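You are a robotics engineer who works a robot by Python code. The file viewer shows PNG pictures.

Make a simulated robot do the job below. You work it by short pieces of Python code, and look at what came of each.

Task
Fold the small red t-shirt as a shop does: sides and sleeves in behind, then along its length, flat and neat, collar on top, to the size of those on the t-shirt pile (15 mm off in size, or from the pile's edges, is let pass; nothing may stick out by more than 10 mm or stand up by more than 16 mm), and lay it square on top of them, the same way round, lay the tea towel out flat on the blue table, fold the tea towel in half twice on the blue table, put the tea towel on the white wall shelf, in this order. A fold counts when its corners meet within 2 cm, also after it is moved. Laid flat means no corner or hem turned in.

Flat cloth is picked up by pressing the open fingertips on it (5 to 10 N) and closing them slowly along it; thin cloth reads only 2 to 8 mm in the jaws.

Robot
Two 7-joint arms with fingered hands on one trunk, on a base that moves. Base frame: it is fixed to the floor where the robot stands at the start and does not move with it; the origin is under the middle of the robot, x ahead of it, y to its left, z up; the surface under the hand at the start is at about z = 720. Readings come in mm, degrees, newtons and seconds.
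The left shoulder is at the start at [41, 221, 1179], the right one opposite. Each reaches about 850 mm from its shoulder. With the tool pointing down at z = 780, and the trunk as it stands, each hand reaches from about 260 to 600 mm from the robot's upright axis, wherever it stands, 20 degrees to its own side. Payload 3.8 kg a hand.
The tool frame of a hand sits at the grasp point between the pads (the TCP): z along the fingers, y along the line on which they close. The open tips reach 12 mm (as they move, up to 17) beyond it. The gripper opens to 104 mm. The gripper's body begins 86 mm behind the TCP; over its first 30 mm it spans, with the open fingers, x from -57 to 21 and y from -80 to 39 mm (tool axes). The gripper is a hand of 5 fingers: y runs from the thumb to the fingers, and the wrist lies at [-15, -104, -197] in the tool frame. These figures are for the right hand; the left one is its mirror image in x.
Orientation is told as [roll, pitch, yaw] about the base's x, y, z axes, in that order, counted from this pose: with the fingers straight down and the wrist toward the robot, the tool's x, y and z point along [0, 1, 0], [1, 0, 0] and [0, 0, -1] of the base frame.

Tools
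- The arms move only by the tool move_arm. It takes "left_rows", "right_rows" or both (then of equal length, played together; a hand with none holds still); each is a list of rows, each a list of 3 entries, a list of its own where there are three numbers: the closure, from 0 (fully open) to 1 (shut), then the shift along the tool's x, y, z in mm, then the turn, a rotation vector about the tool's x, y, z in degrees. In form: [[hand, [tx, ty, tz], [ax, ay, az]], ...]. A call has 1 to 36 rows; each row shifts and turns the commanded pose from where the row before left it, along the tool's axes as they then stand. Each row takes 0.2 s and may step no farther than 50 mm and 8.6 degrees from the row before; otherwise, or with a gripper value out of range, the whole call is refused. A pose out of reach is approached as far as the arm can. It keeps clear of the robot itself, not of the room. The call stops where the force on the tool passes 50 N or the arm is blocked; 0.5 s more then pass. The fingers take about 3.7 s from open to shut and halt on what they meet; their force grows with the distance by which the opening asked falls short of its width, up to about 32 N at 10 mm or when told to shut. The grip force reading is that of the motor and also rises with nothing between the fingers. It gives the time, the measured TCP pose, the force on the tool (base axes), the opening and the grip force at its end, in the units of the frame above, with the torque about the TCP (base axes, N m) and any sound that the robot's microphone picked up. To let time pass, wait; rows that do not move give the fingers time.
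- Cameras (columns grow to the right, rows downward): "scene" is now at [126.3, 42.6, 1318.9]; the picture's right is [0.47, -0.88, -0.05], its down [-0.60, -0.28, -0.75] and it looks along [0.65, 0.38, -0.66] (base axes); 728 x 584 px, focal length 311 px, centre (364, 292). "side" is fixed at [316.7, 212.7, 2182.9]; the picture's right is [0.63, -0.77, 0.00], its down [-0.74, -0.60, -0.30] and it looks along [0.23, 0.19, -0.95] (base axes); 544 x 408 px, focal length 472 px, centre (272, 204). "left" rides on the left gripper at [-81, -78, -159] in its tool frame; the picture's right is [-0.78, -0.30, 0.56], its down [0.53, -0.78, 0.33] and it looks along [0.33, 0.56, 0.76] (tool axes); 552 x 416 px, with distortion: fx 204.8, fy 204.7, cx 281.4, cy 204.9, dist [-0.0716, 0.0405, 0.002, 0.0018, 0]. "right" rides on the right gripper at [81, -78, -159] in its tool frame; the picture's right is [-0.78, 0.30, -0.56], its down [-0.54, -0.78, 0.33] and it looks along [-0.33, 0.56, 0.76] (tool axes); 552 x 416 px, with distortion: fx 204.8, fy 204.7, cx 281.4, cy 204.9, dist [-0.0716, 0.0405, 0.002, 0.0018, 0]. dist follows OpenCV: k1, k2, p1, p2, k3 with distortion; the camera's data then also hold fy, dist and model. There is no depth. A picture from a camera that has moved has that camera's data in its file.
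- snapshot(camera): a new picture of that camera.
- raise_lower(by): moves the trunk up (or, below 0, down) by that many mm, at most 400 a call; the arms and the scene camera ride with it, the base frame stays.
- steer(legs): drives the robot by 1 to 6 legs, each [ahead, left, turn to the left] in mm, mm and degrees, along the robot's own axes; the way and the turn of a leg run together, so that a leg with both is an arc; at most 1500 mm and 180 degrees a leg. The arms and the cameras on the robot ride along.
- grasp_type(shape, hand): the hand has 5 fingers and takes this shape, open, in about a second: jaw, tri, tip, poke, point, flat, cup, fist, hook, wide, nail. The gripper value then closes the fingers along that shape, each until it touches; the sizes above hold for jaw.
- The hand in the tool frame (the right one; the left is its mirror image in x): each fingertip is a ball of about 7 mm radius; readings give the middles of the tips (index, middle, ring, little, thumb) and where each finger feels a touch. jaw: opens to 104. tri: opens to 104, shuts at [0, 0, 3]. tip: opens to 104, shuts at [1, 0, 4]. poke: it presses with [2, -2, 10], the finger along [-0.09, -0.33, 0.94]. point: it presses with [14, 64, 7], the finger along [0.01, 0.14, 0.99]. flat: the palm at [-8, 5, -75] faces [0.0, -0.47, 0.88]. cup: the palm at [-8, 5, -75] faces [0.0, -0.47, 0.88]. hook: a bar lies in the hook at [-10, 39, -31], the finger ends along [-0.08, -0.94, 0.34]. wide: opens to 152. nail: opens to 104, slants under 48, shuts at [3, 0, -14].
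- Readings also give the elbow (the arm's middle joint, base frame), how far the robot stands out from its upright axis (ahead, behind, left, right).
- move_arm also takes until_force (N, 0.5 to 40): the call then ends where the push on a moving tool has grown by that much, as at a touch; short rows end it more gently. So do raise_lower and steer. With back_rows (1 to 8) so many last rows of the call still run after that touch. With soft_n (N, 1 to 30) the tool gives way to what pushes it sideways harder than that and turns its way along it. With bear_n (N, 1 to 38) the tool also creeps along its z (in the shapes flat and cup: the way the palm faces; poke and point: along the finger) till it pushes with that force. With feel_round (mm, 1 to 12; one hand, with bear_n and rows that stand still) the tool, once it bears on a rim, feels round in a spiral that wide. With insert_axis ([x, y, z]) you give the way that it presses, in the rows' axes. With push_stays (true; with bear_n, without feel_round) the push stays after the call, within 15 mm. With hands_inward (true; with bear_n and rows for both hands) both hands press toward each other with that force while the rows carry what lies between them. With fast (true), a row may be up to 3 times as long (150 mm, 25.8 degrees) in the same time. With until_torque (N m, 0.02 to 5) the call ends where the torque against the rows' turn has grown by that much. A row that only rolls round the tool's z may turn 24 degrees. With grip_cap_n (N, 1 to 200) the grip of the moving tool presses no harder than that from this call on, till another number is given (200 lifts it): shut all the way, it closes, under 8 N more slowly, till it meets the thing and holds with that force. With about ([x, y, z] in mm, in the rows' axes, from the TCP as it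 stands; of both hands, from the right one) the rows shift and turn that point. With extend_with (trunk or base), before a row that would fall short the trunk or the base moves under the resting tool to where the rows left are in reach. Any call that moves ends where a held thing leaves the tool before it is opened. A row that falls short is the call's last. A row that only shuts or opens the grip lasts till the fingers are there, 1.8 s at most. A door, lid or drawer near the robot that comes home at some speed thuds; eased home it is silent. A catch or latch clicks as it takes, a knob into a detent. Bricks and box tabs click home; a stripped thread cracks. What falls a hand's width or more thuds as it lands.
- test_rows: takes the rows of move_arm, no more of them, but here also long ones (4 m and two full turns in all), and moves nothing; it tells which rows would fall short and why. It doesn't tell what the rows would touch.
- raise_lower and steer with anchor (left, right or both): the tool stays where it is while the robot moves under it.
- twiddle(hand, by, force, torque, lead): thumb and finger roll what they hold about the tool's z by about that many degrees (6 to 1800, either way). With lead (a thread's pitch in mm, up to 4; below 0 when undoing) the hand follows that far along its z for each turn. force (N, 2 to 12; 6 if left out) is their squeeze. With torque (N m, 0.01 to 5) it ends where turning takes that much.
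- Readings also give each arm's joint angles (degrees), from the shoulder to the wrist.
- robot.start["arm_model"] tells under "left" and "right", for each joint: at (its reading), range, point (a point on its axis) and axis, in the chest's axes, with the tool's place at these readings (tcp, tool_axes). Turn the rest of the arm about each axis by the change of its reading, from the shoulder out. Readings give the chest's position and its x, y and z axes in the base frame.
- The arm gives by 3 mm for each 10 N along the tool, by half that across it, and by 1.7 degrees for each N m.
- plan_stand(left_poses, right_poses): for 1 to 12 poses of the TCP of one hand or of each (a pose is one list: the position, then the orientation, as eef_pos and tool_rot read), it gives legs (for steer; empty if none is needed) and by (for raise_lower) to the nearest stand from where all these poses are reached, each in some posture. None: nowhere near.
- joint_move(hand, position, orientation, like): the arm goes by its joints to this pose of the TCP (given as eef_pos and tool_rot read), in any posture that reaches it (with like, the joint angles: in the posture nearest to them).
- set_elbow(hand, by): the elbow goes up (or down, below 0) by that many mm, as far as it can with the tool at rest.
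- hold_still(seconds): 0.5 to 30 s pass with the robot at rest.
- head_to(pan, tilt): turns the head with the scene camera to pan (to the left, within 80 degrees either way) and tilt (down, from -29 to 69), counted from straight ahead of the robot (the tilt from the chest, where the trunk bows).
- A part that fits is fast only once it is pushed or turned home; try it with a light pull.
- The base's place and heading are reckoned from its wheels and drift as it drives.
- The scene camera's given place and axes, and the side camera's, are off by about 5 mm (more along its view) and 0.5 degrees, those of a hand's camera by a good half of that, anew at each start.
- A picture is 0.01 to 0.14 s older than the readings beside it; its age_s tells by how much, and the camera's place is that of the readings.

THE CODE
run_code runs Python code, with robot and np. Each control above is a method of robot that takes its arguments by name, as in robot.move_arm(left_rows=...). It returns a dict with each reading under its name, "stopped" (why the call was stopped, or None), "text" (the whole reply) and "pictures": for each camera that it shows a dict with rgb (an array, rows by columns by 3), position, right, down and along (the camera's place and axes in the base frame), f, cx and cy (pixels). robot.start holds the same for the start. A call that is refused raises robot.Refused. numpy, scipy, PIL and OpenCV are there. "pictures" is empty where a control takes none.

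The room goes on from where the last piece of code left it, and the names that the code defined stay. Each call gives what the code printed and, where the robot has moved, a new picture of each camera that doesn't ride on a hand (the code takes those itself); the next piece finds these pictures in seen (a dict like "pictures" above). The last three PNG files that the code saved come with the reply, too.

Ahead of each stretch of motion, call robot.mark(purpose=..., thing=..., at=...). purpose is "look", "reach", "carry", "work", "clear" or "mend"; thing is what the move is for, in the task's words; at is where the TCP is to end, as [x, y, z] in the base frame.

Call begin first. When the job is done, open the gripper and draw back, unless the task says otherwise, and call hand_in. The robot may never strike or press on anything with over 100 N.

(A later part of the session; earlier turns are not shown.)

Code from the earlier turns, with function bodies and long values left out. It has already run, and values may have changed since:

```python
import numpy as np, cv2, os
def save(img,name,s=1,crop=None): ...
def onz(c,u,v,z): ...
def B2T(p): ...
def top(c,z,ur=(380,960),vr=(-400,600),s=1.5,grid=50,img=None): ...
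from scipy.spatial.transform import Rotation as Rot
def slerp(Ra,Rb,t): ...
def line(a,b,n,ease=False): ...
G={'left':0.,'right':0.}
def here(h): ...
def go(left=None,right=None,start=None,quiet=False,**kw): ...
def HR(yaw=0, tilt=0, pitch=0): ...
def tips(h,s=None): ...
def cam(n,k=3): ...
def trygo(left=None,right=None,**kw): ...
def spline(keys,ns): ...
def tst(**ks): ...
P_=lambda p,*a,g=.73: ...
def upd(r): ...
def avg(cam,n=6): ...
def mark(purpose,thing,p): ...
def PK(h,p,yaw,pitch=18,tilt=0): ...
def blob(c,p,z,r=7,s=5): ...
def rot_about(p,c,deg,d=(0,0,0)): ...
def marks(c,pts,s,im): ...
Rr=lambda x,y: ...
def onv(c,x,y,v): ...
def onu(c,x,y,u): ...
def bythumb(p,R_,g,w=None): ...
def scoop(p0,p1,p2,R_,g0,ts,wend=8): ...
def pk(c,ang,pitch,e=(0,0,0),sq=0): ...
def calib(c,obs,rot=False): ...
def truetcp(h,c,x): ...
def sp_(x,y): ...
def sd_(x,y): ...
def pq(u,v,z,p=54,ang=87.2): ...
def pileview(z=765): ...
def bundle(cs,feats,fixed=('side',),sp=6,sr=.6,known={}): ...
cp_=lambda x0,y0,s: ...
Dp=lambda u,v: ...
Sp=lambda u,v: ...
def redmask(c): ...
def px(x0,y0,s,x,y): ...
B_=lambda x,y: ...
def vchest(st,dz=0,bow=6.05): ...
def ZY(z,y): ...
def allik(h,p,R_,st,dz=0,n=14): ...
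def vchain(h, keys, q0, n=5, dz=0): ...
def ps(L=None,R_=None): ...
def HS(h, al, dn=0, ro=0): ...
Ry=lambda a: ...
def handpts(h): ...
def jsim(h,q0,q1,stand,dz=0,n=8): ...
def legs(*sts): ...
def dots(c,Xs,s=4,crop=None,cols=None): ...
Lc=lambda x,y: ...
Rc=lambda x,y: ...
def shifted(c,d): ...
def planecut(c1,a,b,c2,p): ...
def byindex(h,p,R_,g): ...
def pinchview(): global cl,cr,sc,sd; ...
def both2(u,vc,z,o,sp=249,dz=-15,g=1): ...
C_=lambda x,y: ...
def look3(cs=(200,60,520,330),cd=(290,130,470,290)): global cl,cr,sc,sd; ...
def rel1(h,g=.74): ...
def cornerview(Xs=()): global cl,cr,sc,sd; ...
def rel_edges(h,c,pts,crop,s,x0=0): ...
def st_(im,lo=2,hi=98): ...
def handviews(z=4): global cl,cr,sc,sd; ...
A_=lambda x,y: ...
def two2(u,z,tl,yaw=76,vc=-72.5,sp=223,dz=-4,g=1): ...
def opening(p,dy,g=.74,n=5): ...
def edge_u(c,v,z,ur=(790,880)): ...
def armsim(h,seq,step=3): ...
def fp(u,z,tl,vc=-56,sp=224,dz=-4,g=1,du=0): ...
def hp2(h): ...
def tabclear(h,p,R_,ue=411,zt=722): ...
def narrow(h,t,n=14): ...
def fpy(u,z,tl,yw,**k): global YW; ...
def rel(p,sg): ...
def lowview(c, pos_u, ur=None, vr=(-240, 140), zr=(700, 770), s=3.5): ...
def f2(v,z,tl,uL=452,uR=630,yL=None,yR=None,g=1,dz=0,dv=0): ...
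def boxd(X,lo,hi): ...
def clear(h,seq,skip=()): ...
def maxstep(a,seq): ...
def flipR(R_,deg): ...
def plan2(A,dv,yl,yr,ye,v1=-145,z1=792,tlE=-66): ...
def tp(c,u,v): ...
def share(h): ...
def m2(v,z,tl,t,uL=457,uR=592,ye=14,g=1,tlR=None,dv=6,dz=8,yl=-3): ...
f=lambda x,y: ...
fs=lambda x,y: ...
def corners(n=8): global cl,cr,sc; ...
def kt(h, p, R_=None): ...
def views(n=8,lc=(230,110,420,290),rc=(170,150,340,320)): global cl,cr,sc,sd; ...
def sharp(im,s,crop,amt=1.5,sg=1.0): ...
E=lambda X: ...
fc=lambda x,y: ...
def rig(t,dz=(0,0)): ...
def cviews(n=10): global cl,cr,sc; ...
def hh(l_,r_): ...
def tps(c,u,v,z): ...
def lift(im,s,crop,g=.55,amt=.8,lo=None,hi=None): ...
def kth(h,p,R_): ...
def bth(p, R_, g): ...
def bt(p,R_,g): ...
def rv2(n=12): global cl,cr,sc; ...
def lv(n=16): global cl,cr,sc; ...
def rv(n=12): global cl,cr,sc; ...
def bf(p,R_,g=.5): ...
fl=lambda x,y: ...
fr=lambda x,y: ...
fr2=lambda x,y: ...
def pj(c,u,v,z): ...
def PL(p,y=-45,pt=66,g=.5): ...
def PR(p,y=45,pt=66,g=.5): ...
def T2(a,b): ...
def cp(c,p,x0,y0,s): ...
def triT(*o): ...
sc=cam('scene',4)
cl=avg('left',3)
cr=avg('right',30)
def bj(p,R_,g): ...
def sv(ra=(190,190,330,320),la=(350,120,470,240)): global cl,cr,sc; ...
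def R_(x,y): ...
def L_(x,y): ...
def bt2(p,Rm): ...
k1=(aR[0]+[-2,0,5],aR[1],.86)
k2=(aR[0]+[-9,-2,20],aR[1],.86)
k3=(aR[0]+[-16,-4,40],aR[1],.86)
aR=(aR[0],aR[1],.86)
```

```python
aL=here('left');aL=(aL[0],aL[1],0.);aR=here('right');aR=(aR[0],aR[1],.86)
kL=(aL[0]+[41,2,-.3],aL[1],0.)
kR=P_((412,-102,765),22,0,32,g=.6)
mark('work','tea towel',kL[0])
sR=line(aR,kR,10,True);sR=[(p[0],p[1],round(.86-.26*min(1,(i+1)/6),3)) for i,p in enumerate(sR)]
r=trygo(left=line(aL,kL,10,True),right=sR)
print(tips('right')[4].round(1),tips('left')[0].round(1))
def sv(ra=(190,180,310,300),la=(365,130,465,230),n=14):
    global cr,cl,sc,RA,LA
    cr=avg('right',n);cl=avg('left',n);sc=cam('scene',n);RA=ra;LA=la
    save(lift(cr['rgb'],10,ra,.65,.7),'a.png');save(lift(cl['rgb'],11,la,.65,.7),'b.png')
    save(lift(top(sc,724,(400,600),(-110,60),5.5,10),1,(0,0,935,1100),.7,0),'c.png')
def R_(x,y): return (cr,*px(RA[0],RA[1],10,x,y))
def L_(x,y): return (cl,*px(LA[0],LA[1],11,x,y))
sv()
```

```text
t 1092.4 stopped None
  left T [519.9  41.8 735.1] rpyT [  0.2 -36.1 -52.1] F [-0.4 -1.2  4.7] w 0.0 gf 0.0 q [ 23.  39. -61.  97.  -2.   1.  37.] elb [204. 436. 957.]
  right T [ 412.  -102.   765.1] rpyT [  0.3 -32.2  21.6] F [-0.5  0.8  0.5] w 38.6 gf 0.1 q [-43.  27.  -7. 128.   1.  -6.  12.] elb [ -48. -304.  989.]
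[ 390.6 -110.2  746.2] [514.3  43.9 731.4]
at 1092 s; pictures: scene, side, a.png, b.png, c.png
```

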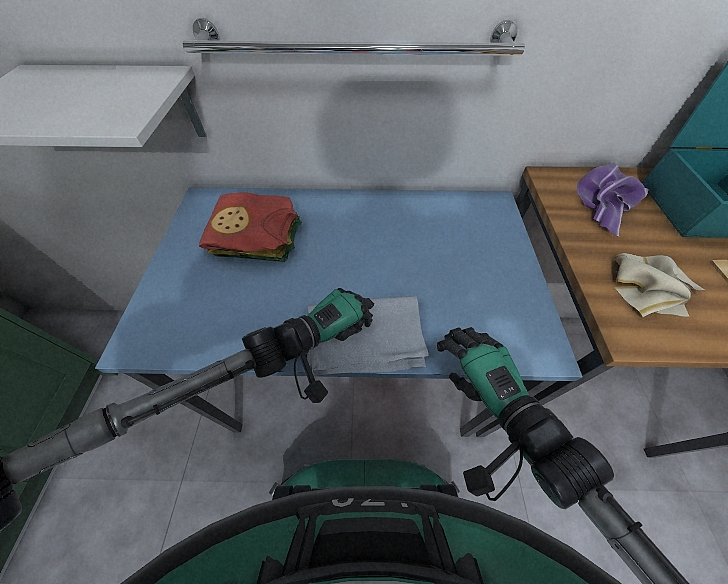

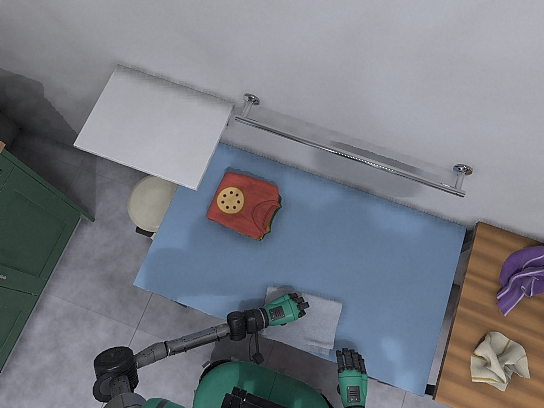

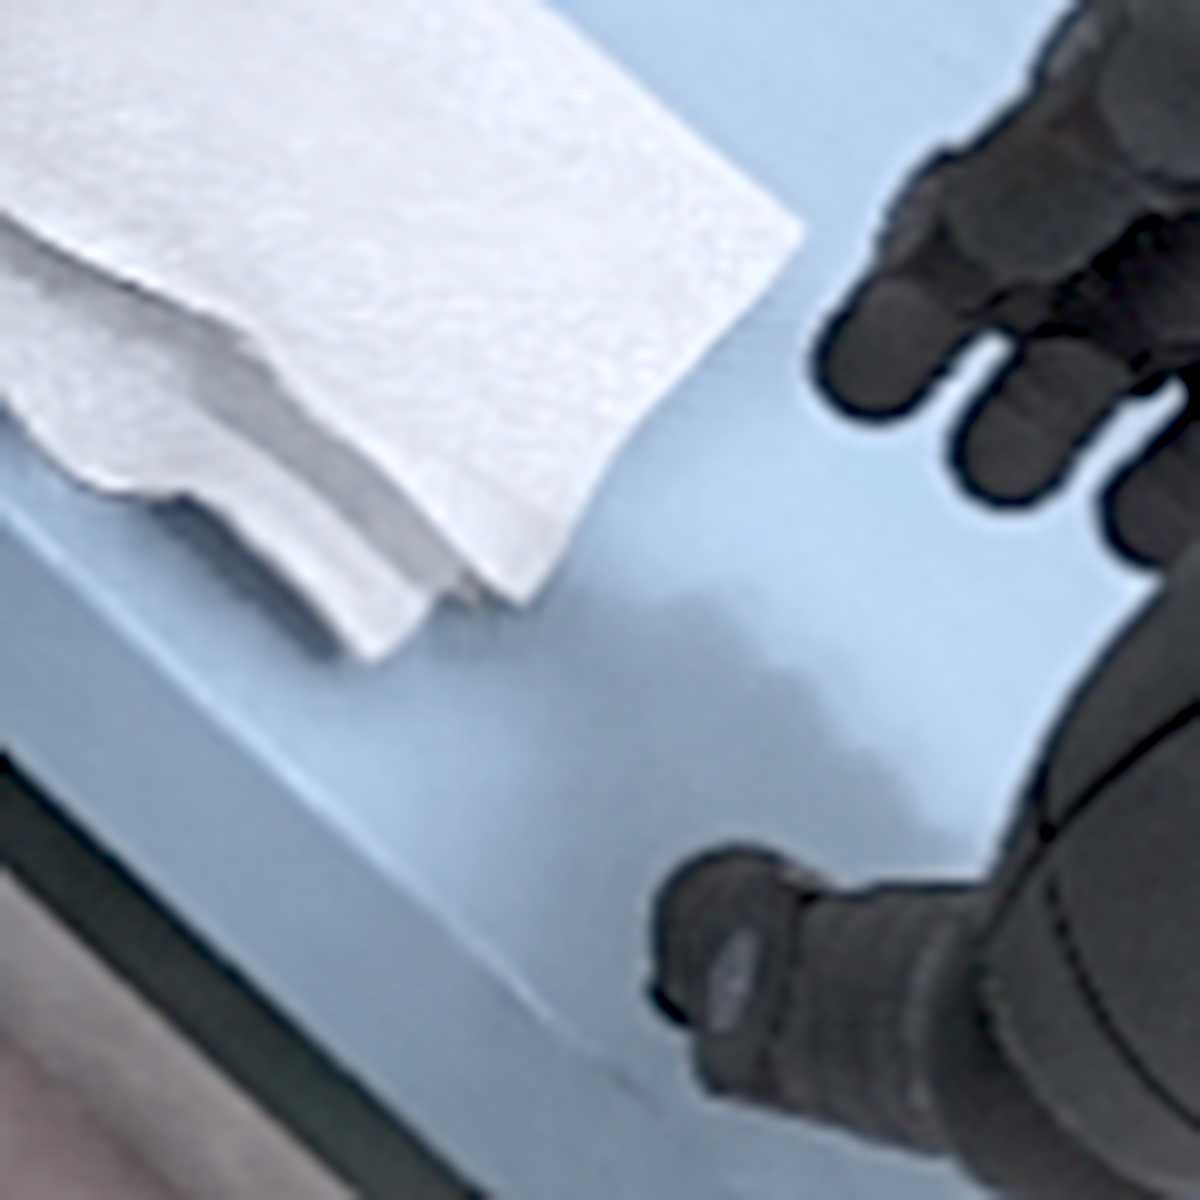

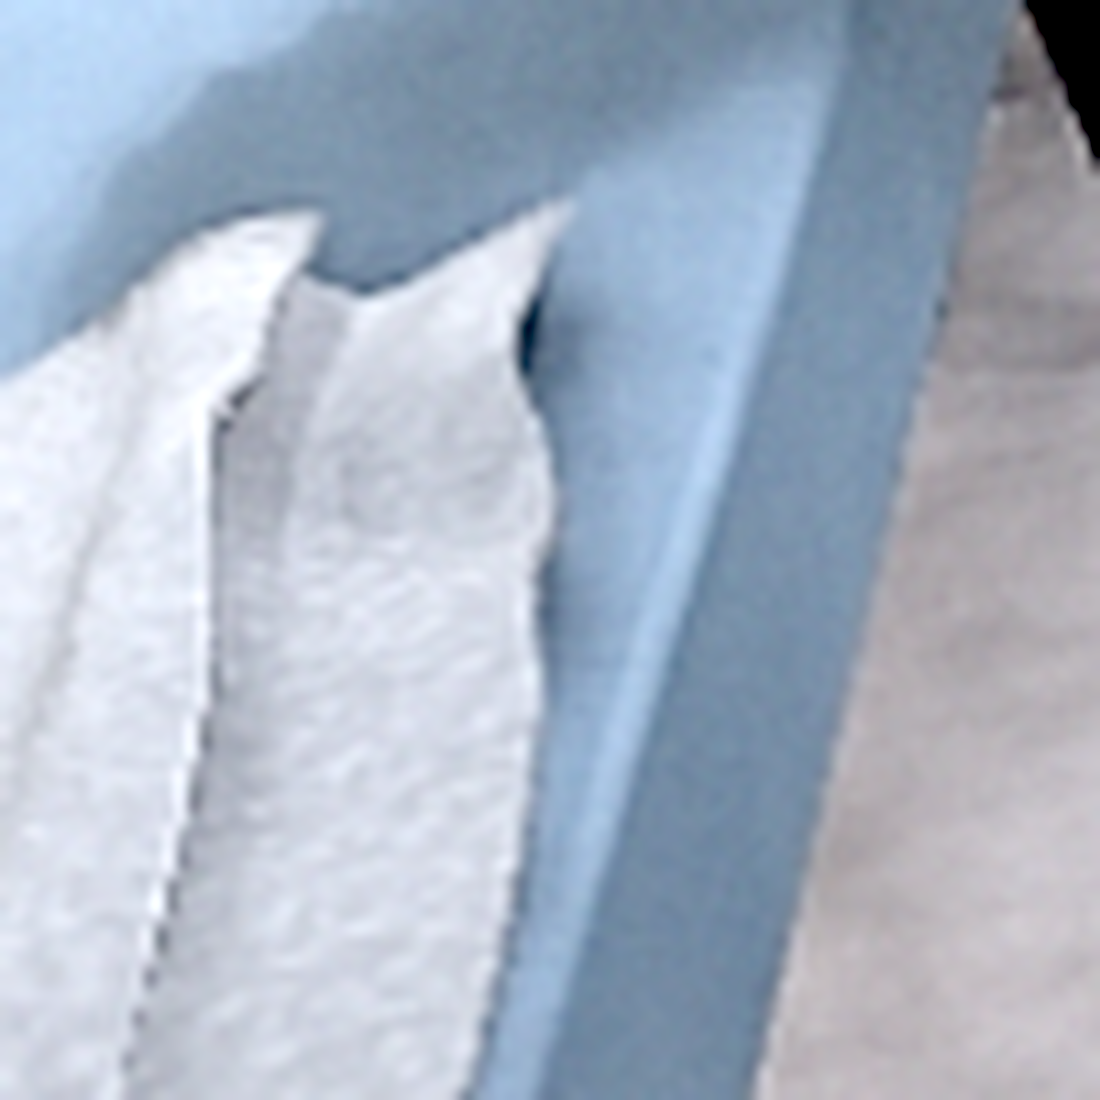

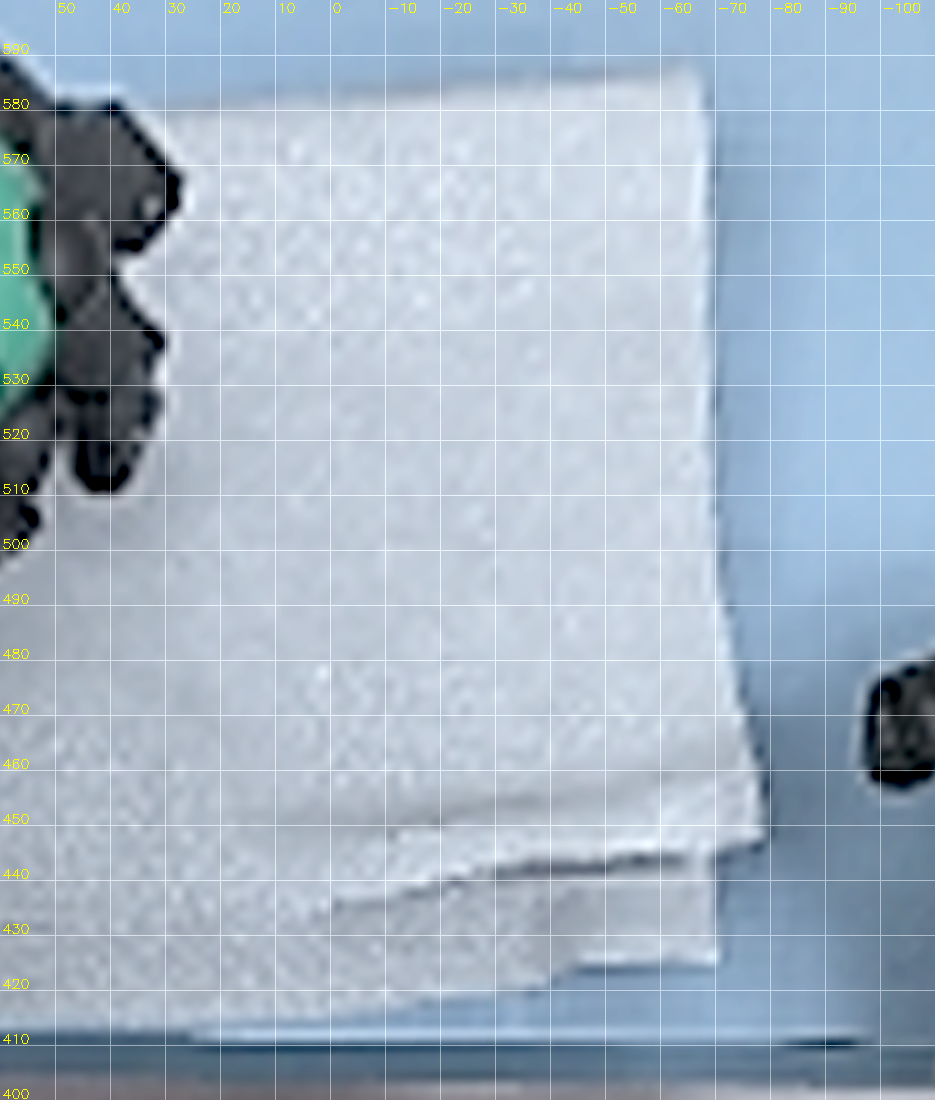

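```python
P3={}
for nm,a_,b_,t_ in (('L3',(370,662),(575,201),(424.5,-71)),('L4',(525,604),(323,213),(447,-79.5)),('L3hinge',(432,598),(365,298),(439,-70)),('L2',(475,605),(330,285),None)):
    print(nm,triT(R_(*a_),L_(*b_)), '' if t_ is None else triT(R_(*a_),tps(sc,t_[0],t_[1],724)),'' if t_ is None else triT(L_(*b_),tps(sc,t_[0],t_[1],724)))
print('table edge on z=720: R',[B2T(onz(*R_(x,y),720)).round(1) for x,y in ((20,530),(540,1010))],'L',[B2T(onz(*L_(x,y),720)).round(1) for x,y in ((560,980),(820,150))])
print('far corner',B2T(onz(*R_(803,232),726)).round(1))
print(B2T(cr['position']).round(0),B2T(cl['position']).round(0),B2T(sc['position']).round(0))
```

```text
L3 (array([422.6, -68.4, 724. ]), [8.2, 8.2]) (array([427.3, -69.9, 712. ]), [3.8, 3.8]) (array([425.1, -69.4, 729.7]), [2.6, 2.6])
L4 (array([443.3, -75.3, 727.7]), [7.8, 7.8]) (array([448.8, -77.5, 716.3]), [3.7, 3.7]) (array([445.7, -76.9, 733.2]), [2.4, 2.4])
L3hinge (array([439.8, -67.2, 722.4]), [8.0, 8.0]) (array([441.9, -68.9, 712.9]), [3.5, 3.5]) (array([441.1, -68.4, 728. ]), [3.5, 3.5])
L2 (array([443.8, -71.1, 722.8]), [7.9, 7.9])  
table edge on z=720: R [array([394., -36., 720.]), array([ 394.1, -103. ,  720. ])] L [array([418.4,   8.8, 720. ]), array([416.6, -85. , 720. ])]
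far corner [567.1 -62.1 726. ]
[242. -84. 859.] [359. 115. 818.] [ 209.   48. 1297.]
at 1092 s; pictures: none, as the robot has not moved
```

```python
def RV(th): return Rot.from_rotvec([0,np.radians(th),0]).as_matrix()
def mirror(p,Rm,g=1.): return (np.array(p,float),Rm,g)
uF=553
for yl,yr,vl,vr in ((-35,30,112,-72),(-40,35,112,-72),(-30,25,112,-72),(-35,30,135,-48)):
  for th in (60,75):
    RL0=HR(yl,0,64);RR0=HR(yr,0,64)
    L=[mirror((440,vl,800),HR(yl-8,0,50)),mirror((385,vl+10,740),RL0),mirror((415,vl,740),RL0),mirror((470,vl,815),RV(20)@RL0),mirror((560,vl,850),RV(45)@RL0),mirror((635,vl,810),RV(th-5)@RL0),mirror((678,vl,752),RV(th)@RL0)]
    R2=[mirror((400,vr-15,770),HR(yr,0,50)),mirror((385,vr-10,750),RR0),mirror((428,vr,745),RR0),mirror((470,vr,815),RV(20)@RR0),mirror((560,vr,850),RV(45)@RR0),mirror((635,vr,810),RV(th-5)@RR0),mirror((695,vr,752),RV(th)@RR0)]
    print(yl,yr,vl,th,tst(left=L,right=R2))
```

```text
-35 30 112 60 left hand would fall short: row 8 (row 8: the arm would meet the robot's body; short by 21.0 mm and 4.0 degrees; another posture of the arm reaches the last pose; with extend_with the robot looks for a place from which the rows are in reach)
-35 30 112 75 left hand would fall short: row 8 (row 8: the arm would meet the robot's body; short by 21.0 mm and 4.0 degrees; another posture of the arm reaches the last pose; with extend_with the robot looks for a place from which the rows are in reach)
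-40 35 112 60 every row is in reach
-40 35 112 75 every row is in reach
-30 25 112 60 left hand would fall short: row 7, 8 (row 7: the arm would meet the robot's body; short by 13.0 mm and 3.0 degrees; another posture of the arm reaches the last pose; with extend_with the robot looks for a place from which the rows are in reach)
-30 25 112 75 left hand would fall short: row 7, 8 (row 7: the arm would meet the robot's body; short by 13.0 mm and 3.0 degrees; another posture of the arm reaches the last pose; with extend_with the robot looks for a place from which the rows are in reach)
-35 30 135 60 every row is in reach
-35 30 135 75 every row is in reach
at 1092 s; pictures: scene, side
```

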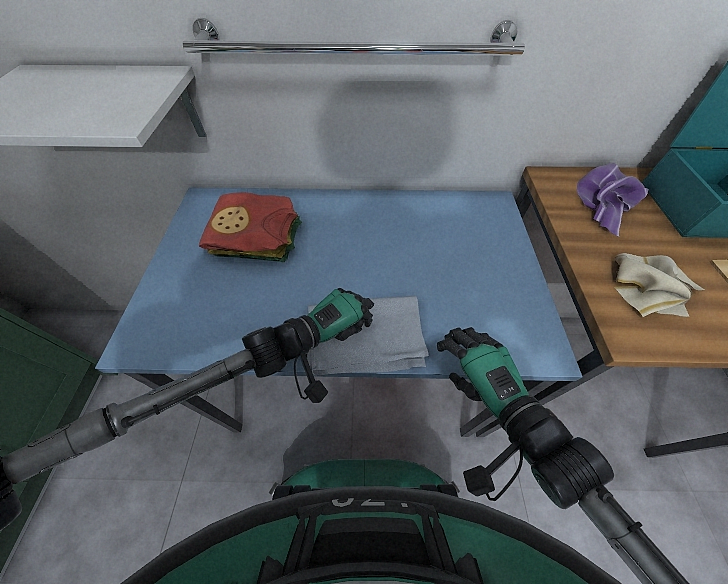

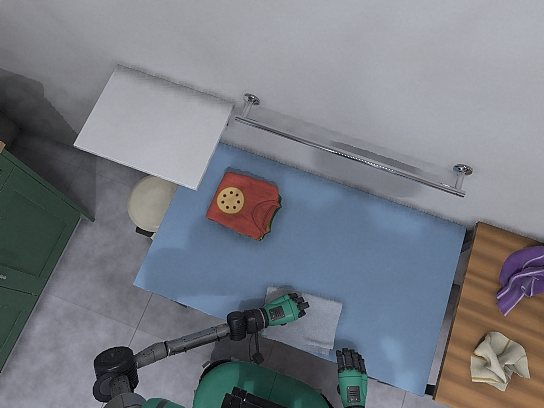

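```python
aR=here('right');aR=(aR[0],aR[1],.6)
Rp=HR(24,0,9)
k1=(np.array([452,-70,768.]),slerp(aR[1],Rp,.6),.78);k2=(np.array([476,-38,745.]),Rp,.86);k3=(np.array([476,-38,724.]),Rp,.86)
s=spline([aR,k1,k2],[4,4]);s=[(p[0],p[1],round(.6+.26*min(1,(i+1)/6),3)) for i,p in enumerate(s)]
mark('mend','tea towel',k3[0])
r=trygo(right=s,quiet=True)
r=go(right=line(k2,k3,5),until_force=4)
print(tips('right').round(1),tips('left')[0].round(1))
```

```text
t 1096.2 stopped stopped in row 5 (right hand): the force on the tool changed by as much as was asked; the commanded pose now lies on the row's line, as far along as the tool got
  left T [520.3  41.4 736.2] rpyT [  0.3 -36.  -52.1] F [ 1.5 -1.6  3.3] w 0.0 gf 0.0 q [ 23.  40. -62.  97.  -2.   1.  37.] elb [205. 436. 957.]
  right T [475.2 -38.2 730.1] rpyT [ 0.  -9.1 24. ] F [-0.7  0.9  3.1] w 14.0 gf 0.0 q [-11.  22. -24. 119.   5. -49.  10.] elb [  75. -273.  914.]
[[486.3 -27.5 728.8]
 [493.1 -41.5 729.3]
 [500.1 -57.4 733.6]
 [507.1 -72.  744.8]
 [463.7 -43.6 724.9]] [511.9  44.4 731.7]
at 1096 s; pictures: scene, side
```

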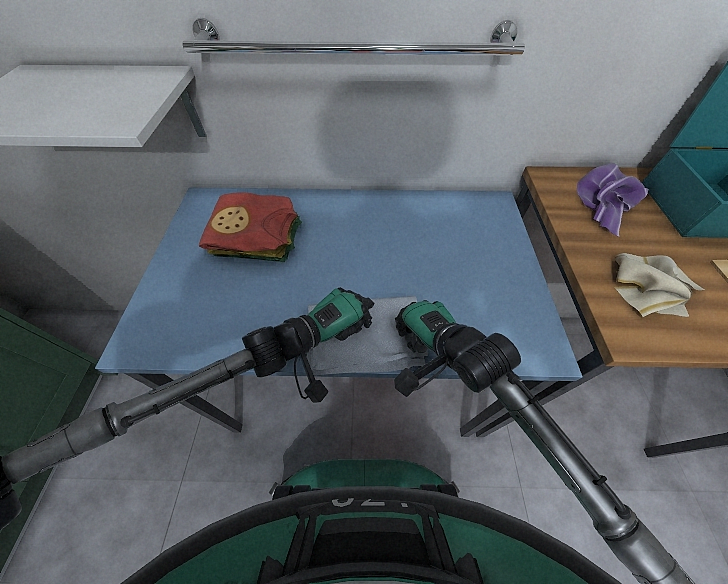

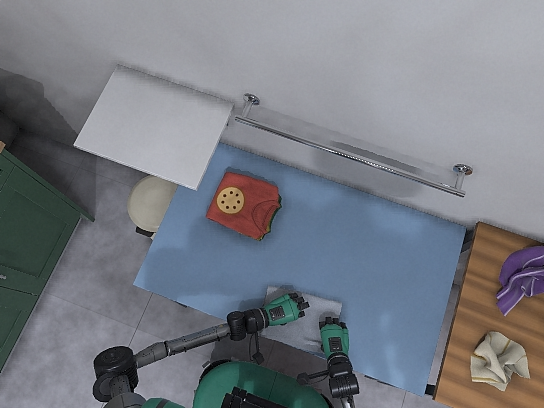

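```python
aL=here('left');aL=(aL[0],aL[1],0.);aR=here('right');aR=(aR[0],aR[1],.86)
kL=(aL[0]+[-20,-24,-1.2],aL[1],0.);kR=(aR[0]+[-24.5,-22,-.7],aR[1],.86)
mark('mend','tea towel',kL[0])
r=trygo(left=line(aL,kL,8,True),right=line(aR,kR,8,True))
print(tips('right')[4].round(1),tips('left')[0].round(1))
aL=here('left');aL=(aL[0],aL[1],0.);aR=here('right');aR=(aR[0],aR[1],.86)
RH=HR(-62,0,66);RR0=HR(35,0,62)
l1=(aL[0]+[0,0,18],aL[1],0.);l2=(np.array([425,12,790.]),slerp(aL[1],RH,.5),0.);l3=(np.array([368,2,770.]),RH,0.)
r1=(aR[0]+[0,0,18],aR[1],.86);r2=(np.array([415,-105,775.]),slerp(aR[1],RR0,.5),.6);r3=(np.array([385,-125,775.]),RR0,.55)
sL=spline([aL,l1,l2,l3],[3,5,4]);sR=spline([aR,r1,r2,r3],[3,5,4]);sR=[(p[0],p[1],round(.86-.31*min(1,max(0,i-2)/6),3)) for i,p in enumerate(sR)]
print(maxstep(aL,sL),maxstep(aR,sR))
mark('reach','tea towel',l3[0])
r=trygo(left=sL,right=sR)
if r:
    r=upd(robot.grasp_type(shape='jaw',hand='left'));G['left']=0.
def sv2(n=10,ur=(370,600),vr=(-130,170)):
    global cr,cl,sc
    cr=avg('right',n);cl=avg('left',n);sc=cam('scene',n)
    save(lift(cr['rgb'],5,(110,130,350,340),.65,.7),'a.png');save(lift(cl['rgb'],5,(200,130,440,340),.65,.7),'b.png')
    s_=min(1180/(vr[1]-vr[0]),1150/(ur[1]-ur[0]));im=top(sc,724,ur,vr,s_,10);save(lift(im,1,(0,0,im.shape[1],im.shape[0]),.7,0),'c.png')
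sv2();print(tips('left').round(0))
```

```text
t 1098.5 stopped None
  left T [500.8  17.4 735.2] rpyT [  0.3 -36.  -52.1] F [ 1.3 -1.1  3.3] w 0.0 gf 0.0 q [ 19.  36. -60.  99.  -4.  -2.  34.] elb [191. 423. 944.]
  right T [450.9 -60.4 730.1] rpyT [-0.1 -9.1 24. ] F [0.1 0.8 3.9] w 16.8 gf 0.1 q [-17.  27. -21. 123.   7. -46.  11.] elb [  51. -294.  929.]
[437.6 -66.3 724.9] [495.8  19.8 731.8]
(np.float64(21.2), np.float64(4.0)) (np.float64(16.1), np.float64(6.7))
NOT MOVED: left hand would fall short: row 12 (row 12: the arm would meet the robot's body; short by 5.0 mm and 2.0 degrees; the last pose is in reach with the trunk moved by -50.0 mm; with extend_with the robot looks for a place from which the rows are in reach)
left fingertips at the last pose, as now bent (base frame): [[349.0, 128.0, 764.0], [326.0, 166.0, 784.0], [330.0, 183.0, 785.0], [334.0, 196.0, 786.0], [320.0, 151.0, 783.0]]
right fingertips at the last pose, as now bent (base frame): [[415.0, 27.0, 785.0], [429.0, 18.0, 785.0], [441.0, 5.0, 787.0], [447.0, -11.0, 795.0], [411.0, 12.0, 759.0]]
[[496.  20. 732.]
 [489.  47. 770.]
 [497.  63. 776.]
 [504.  73. 780.]
 [479.  35. 767.]]
at 1098 s; pictures: scene, side, a.png, b.png, c.png
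```

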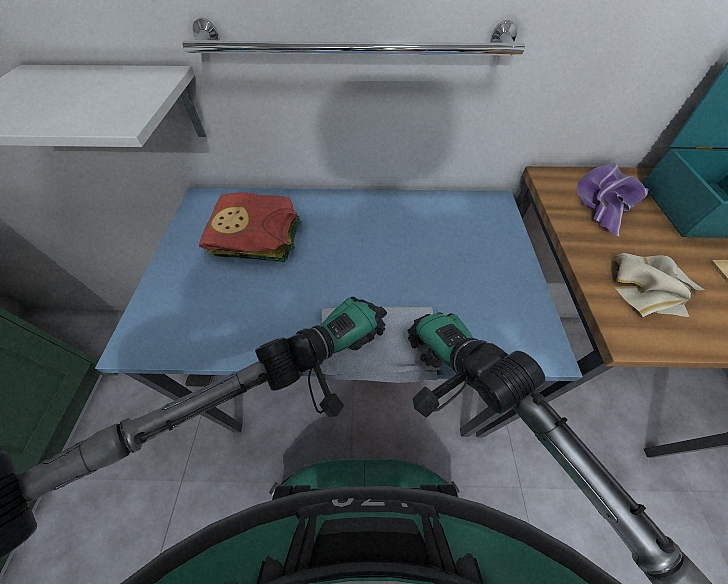

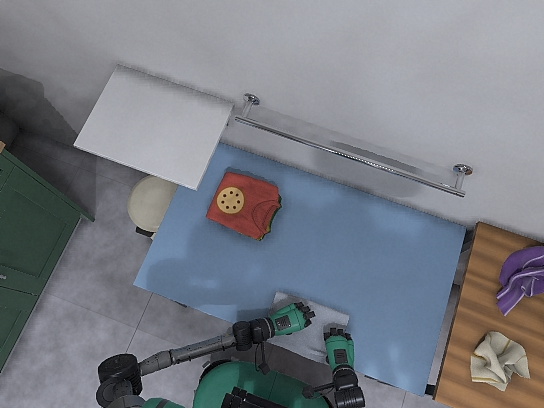

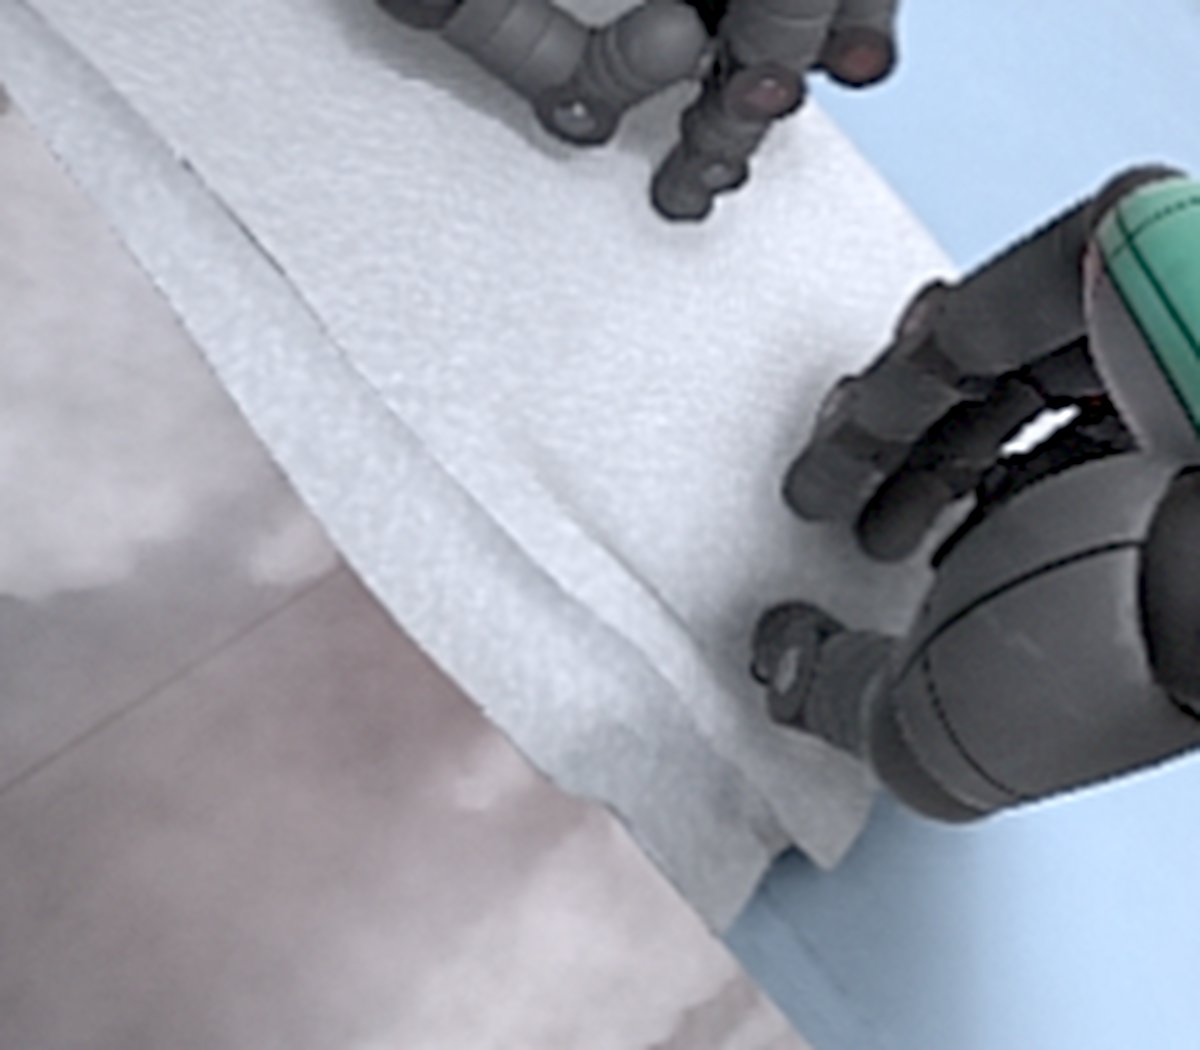

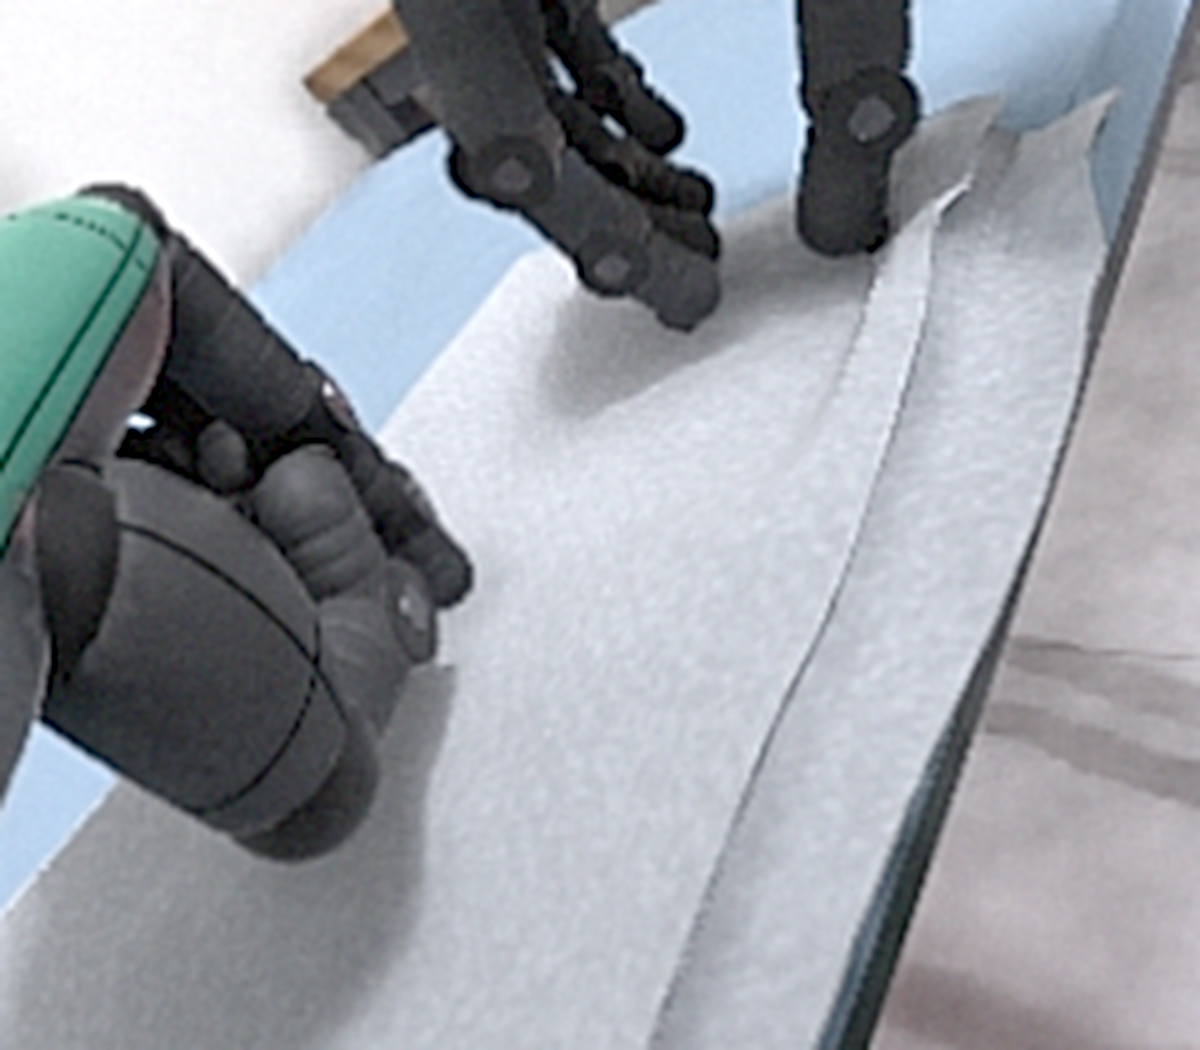

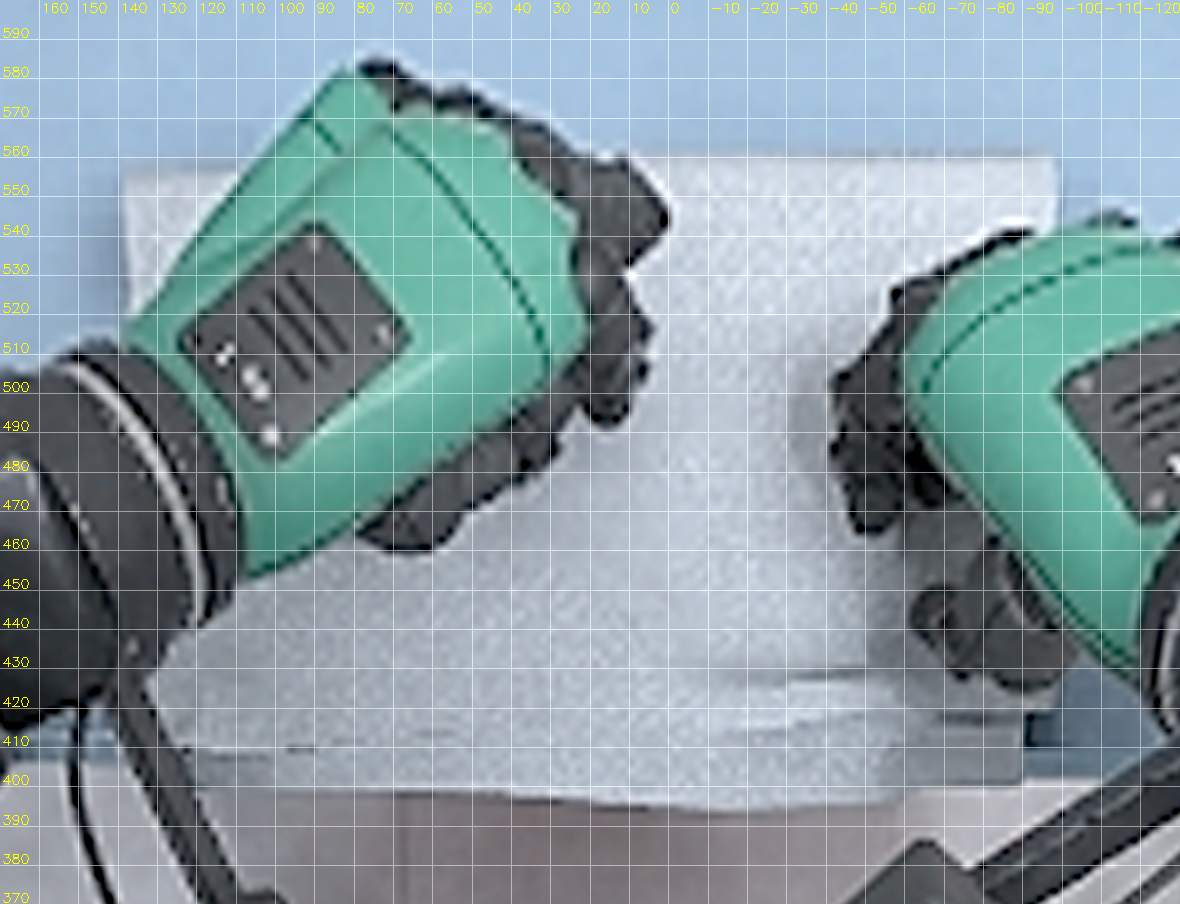

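```python
for yaw,pt in ((-62,64),(-70,64),(-78,64),(-70,56),(-70,72)):
    RH=HR(yaw,0,pt)
    L=[(np.array([430,15,795.]),slerp(aL[1],RH,.5),0.),(np.array([386,8,780.]),RH,0.),bj((384,0,696),RH,.4),bj((402,-10,700),RH,.5),bj((402,-10,725),RH,1),bj((422,-10,785),HR(yaw,0,pt-8),1)]
    print(yaw,pt,tst(left=L))
```

```text
-62 64 every row is in reach
-70 64 every row is in reach
-78 64 every row is in reach
-70 56 every row is in reach
-70 72 every row is in reach
at 1098 s; pictures: scene, side
```

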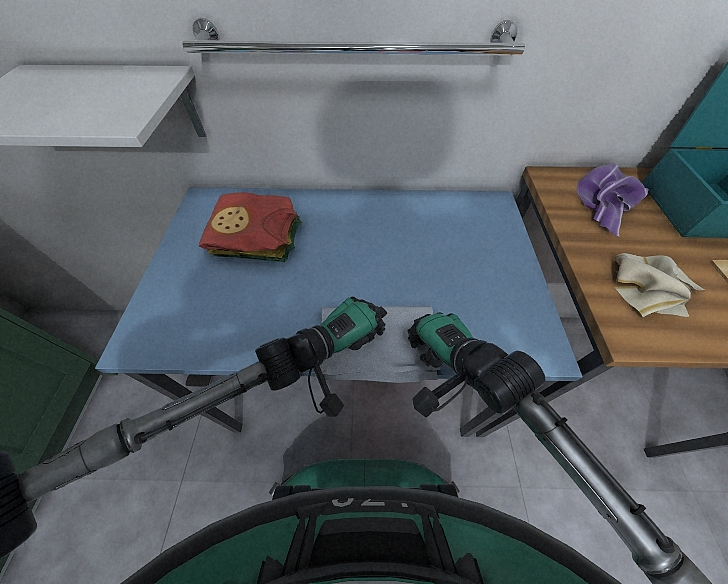

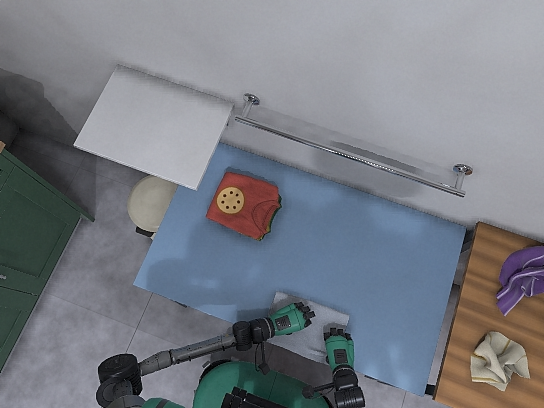

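```python
RH=HR(-62,0,64)
l1=(aL[0]+[0,0,18],aL[1],0.);l2=(np.array([430,15,792.]),slerp(aL[1],RH,.5),0.);l3=(np.array([386,8,778.]),RH,0.)
r3=(np.array([392,-122,775.]),RR0,.55)
sL=spline([aL,l1,l2,l3],[3,5,4]);sR=spline([aR,r1,r2,r3],[3,5,4]);sR=[(p[0],p[1],round(.86-.31*min(1,max(0,i-2)/6),3)) for i,p in enumerate(sR)]
mark('reach','tea towel',l3[0])
r=trygo(left=sL,right=sR)
if r:
    r=upd(robot.grasp_type(shape='jaw',hand='left'));G['left']=0.
sv2();print(tips('left').round(0))
```

```text
t 1101.4 stopped None
  left T [385.3   7.8 776.3] rpyT [ -0.1 -64.3 -62. ] F [ 1.2 -2.4  0.8] w 0.0 gf 0.0 q [ -5.  34. -47.  98.  -8.  39.  22.] elb [ 94. 417. 932.]
  right T [ 392.7 -122.5  774.2] rpyT [  0.1 -61.9  35.1] F [-0.4  0.3  0.7] w 45.2 gf 0.0 q [-37.  40. -13. 104.   8.  48.  11.] elb [  -6. -355.  997.]
[[395. -19. 826.]
 [407. -11. 822.]
 [423.  -1. 825.]
 [428.  21. 824.]
 [375.  27. 725.]]
at 1105 s; pictures: scene, side, a.png, b.png, c.png
```

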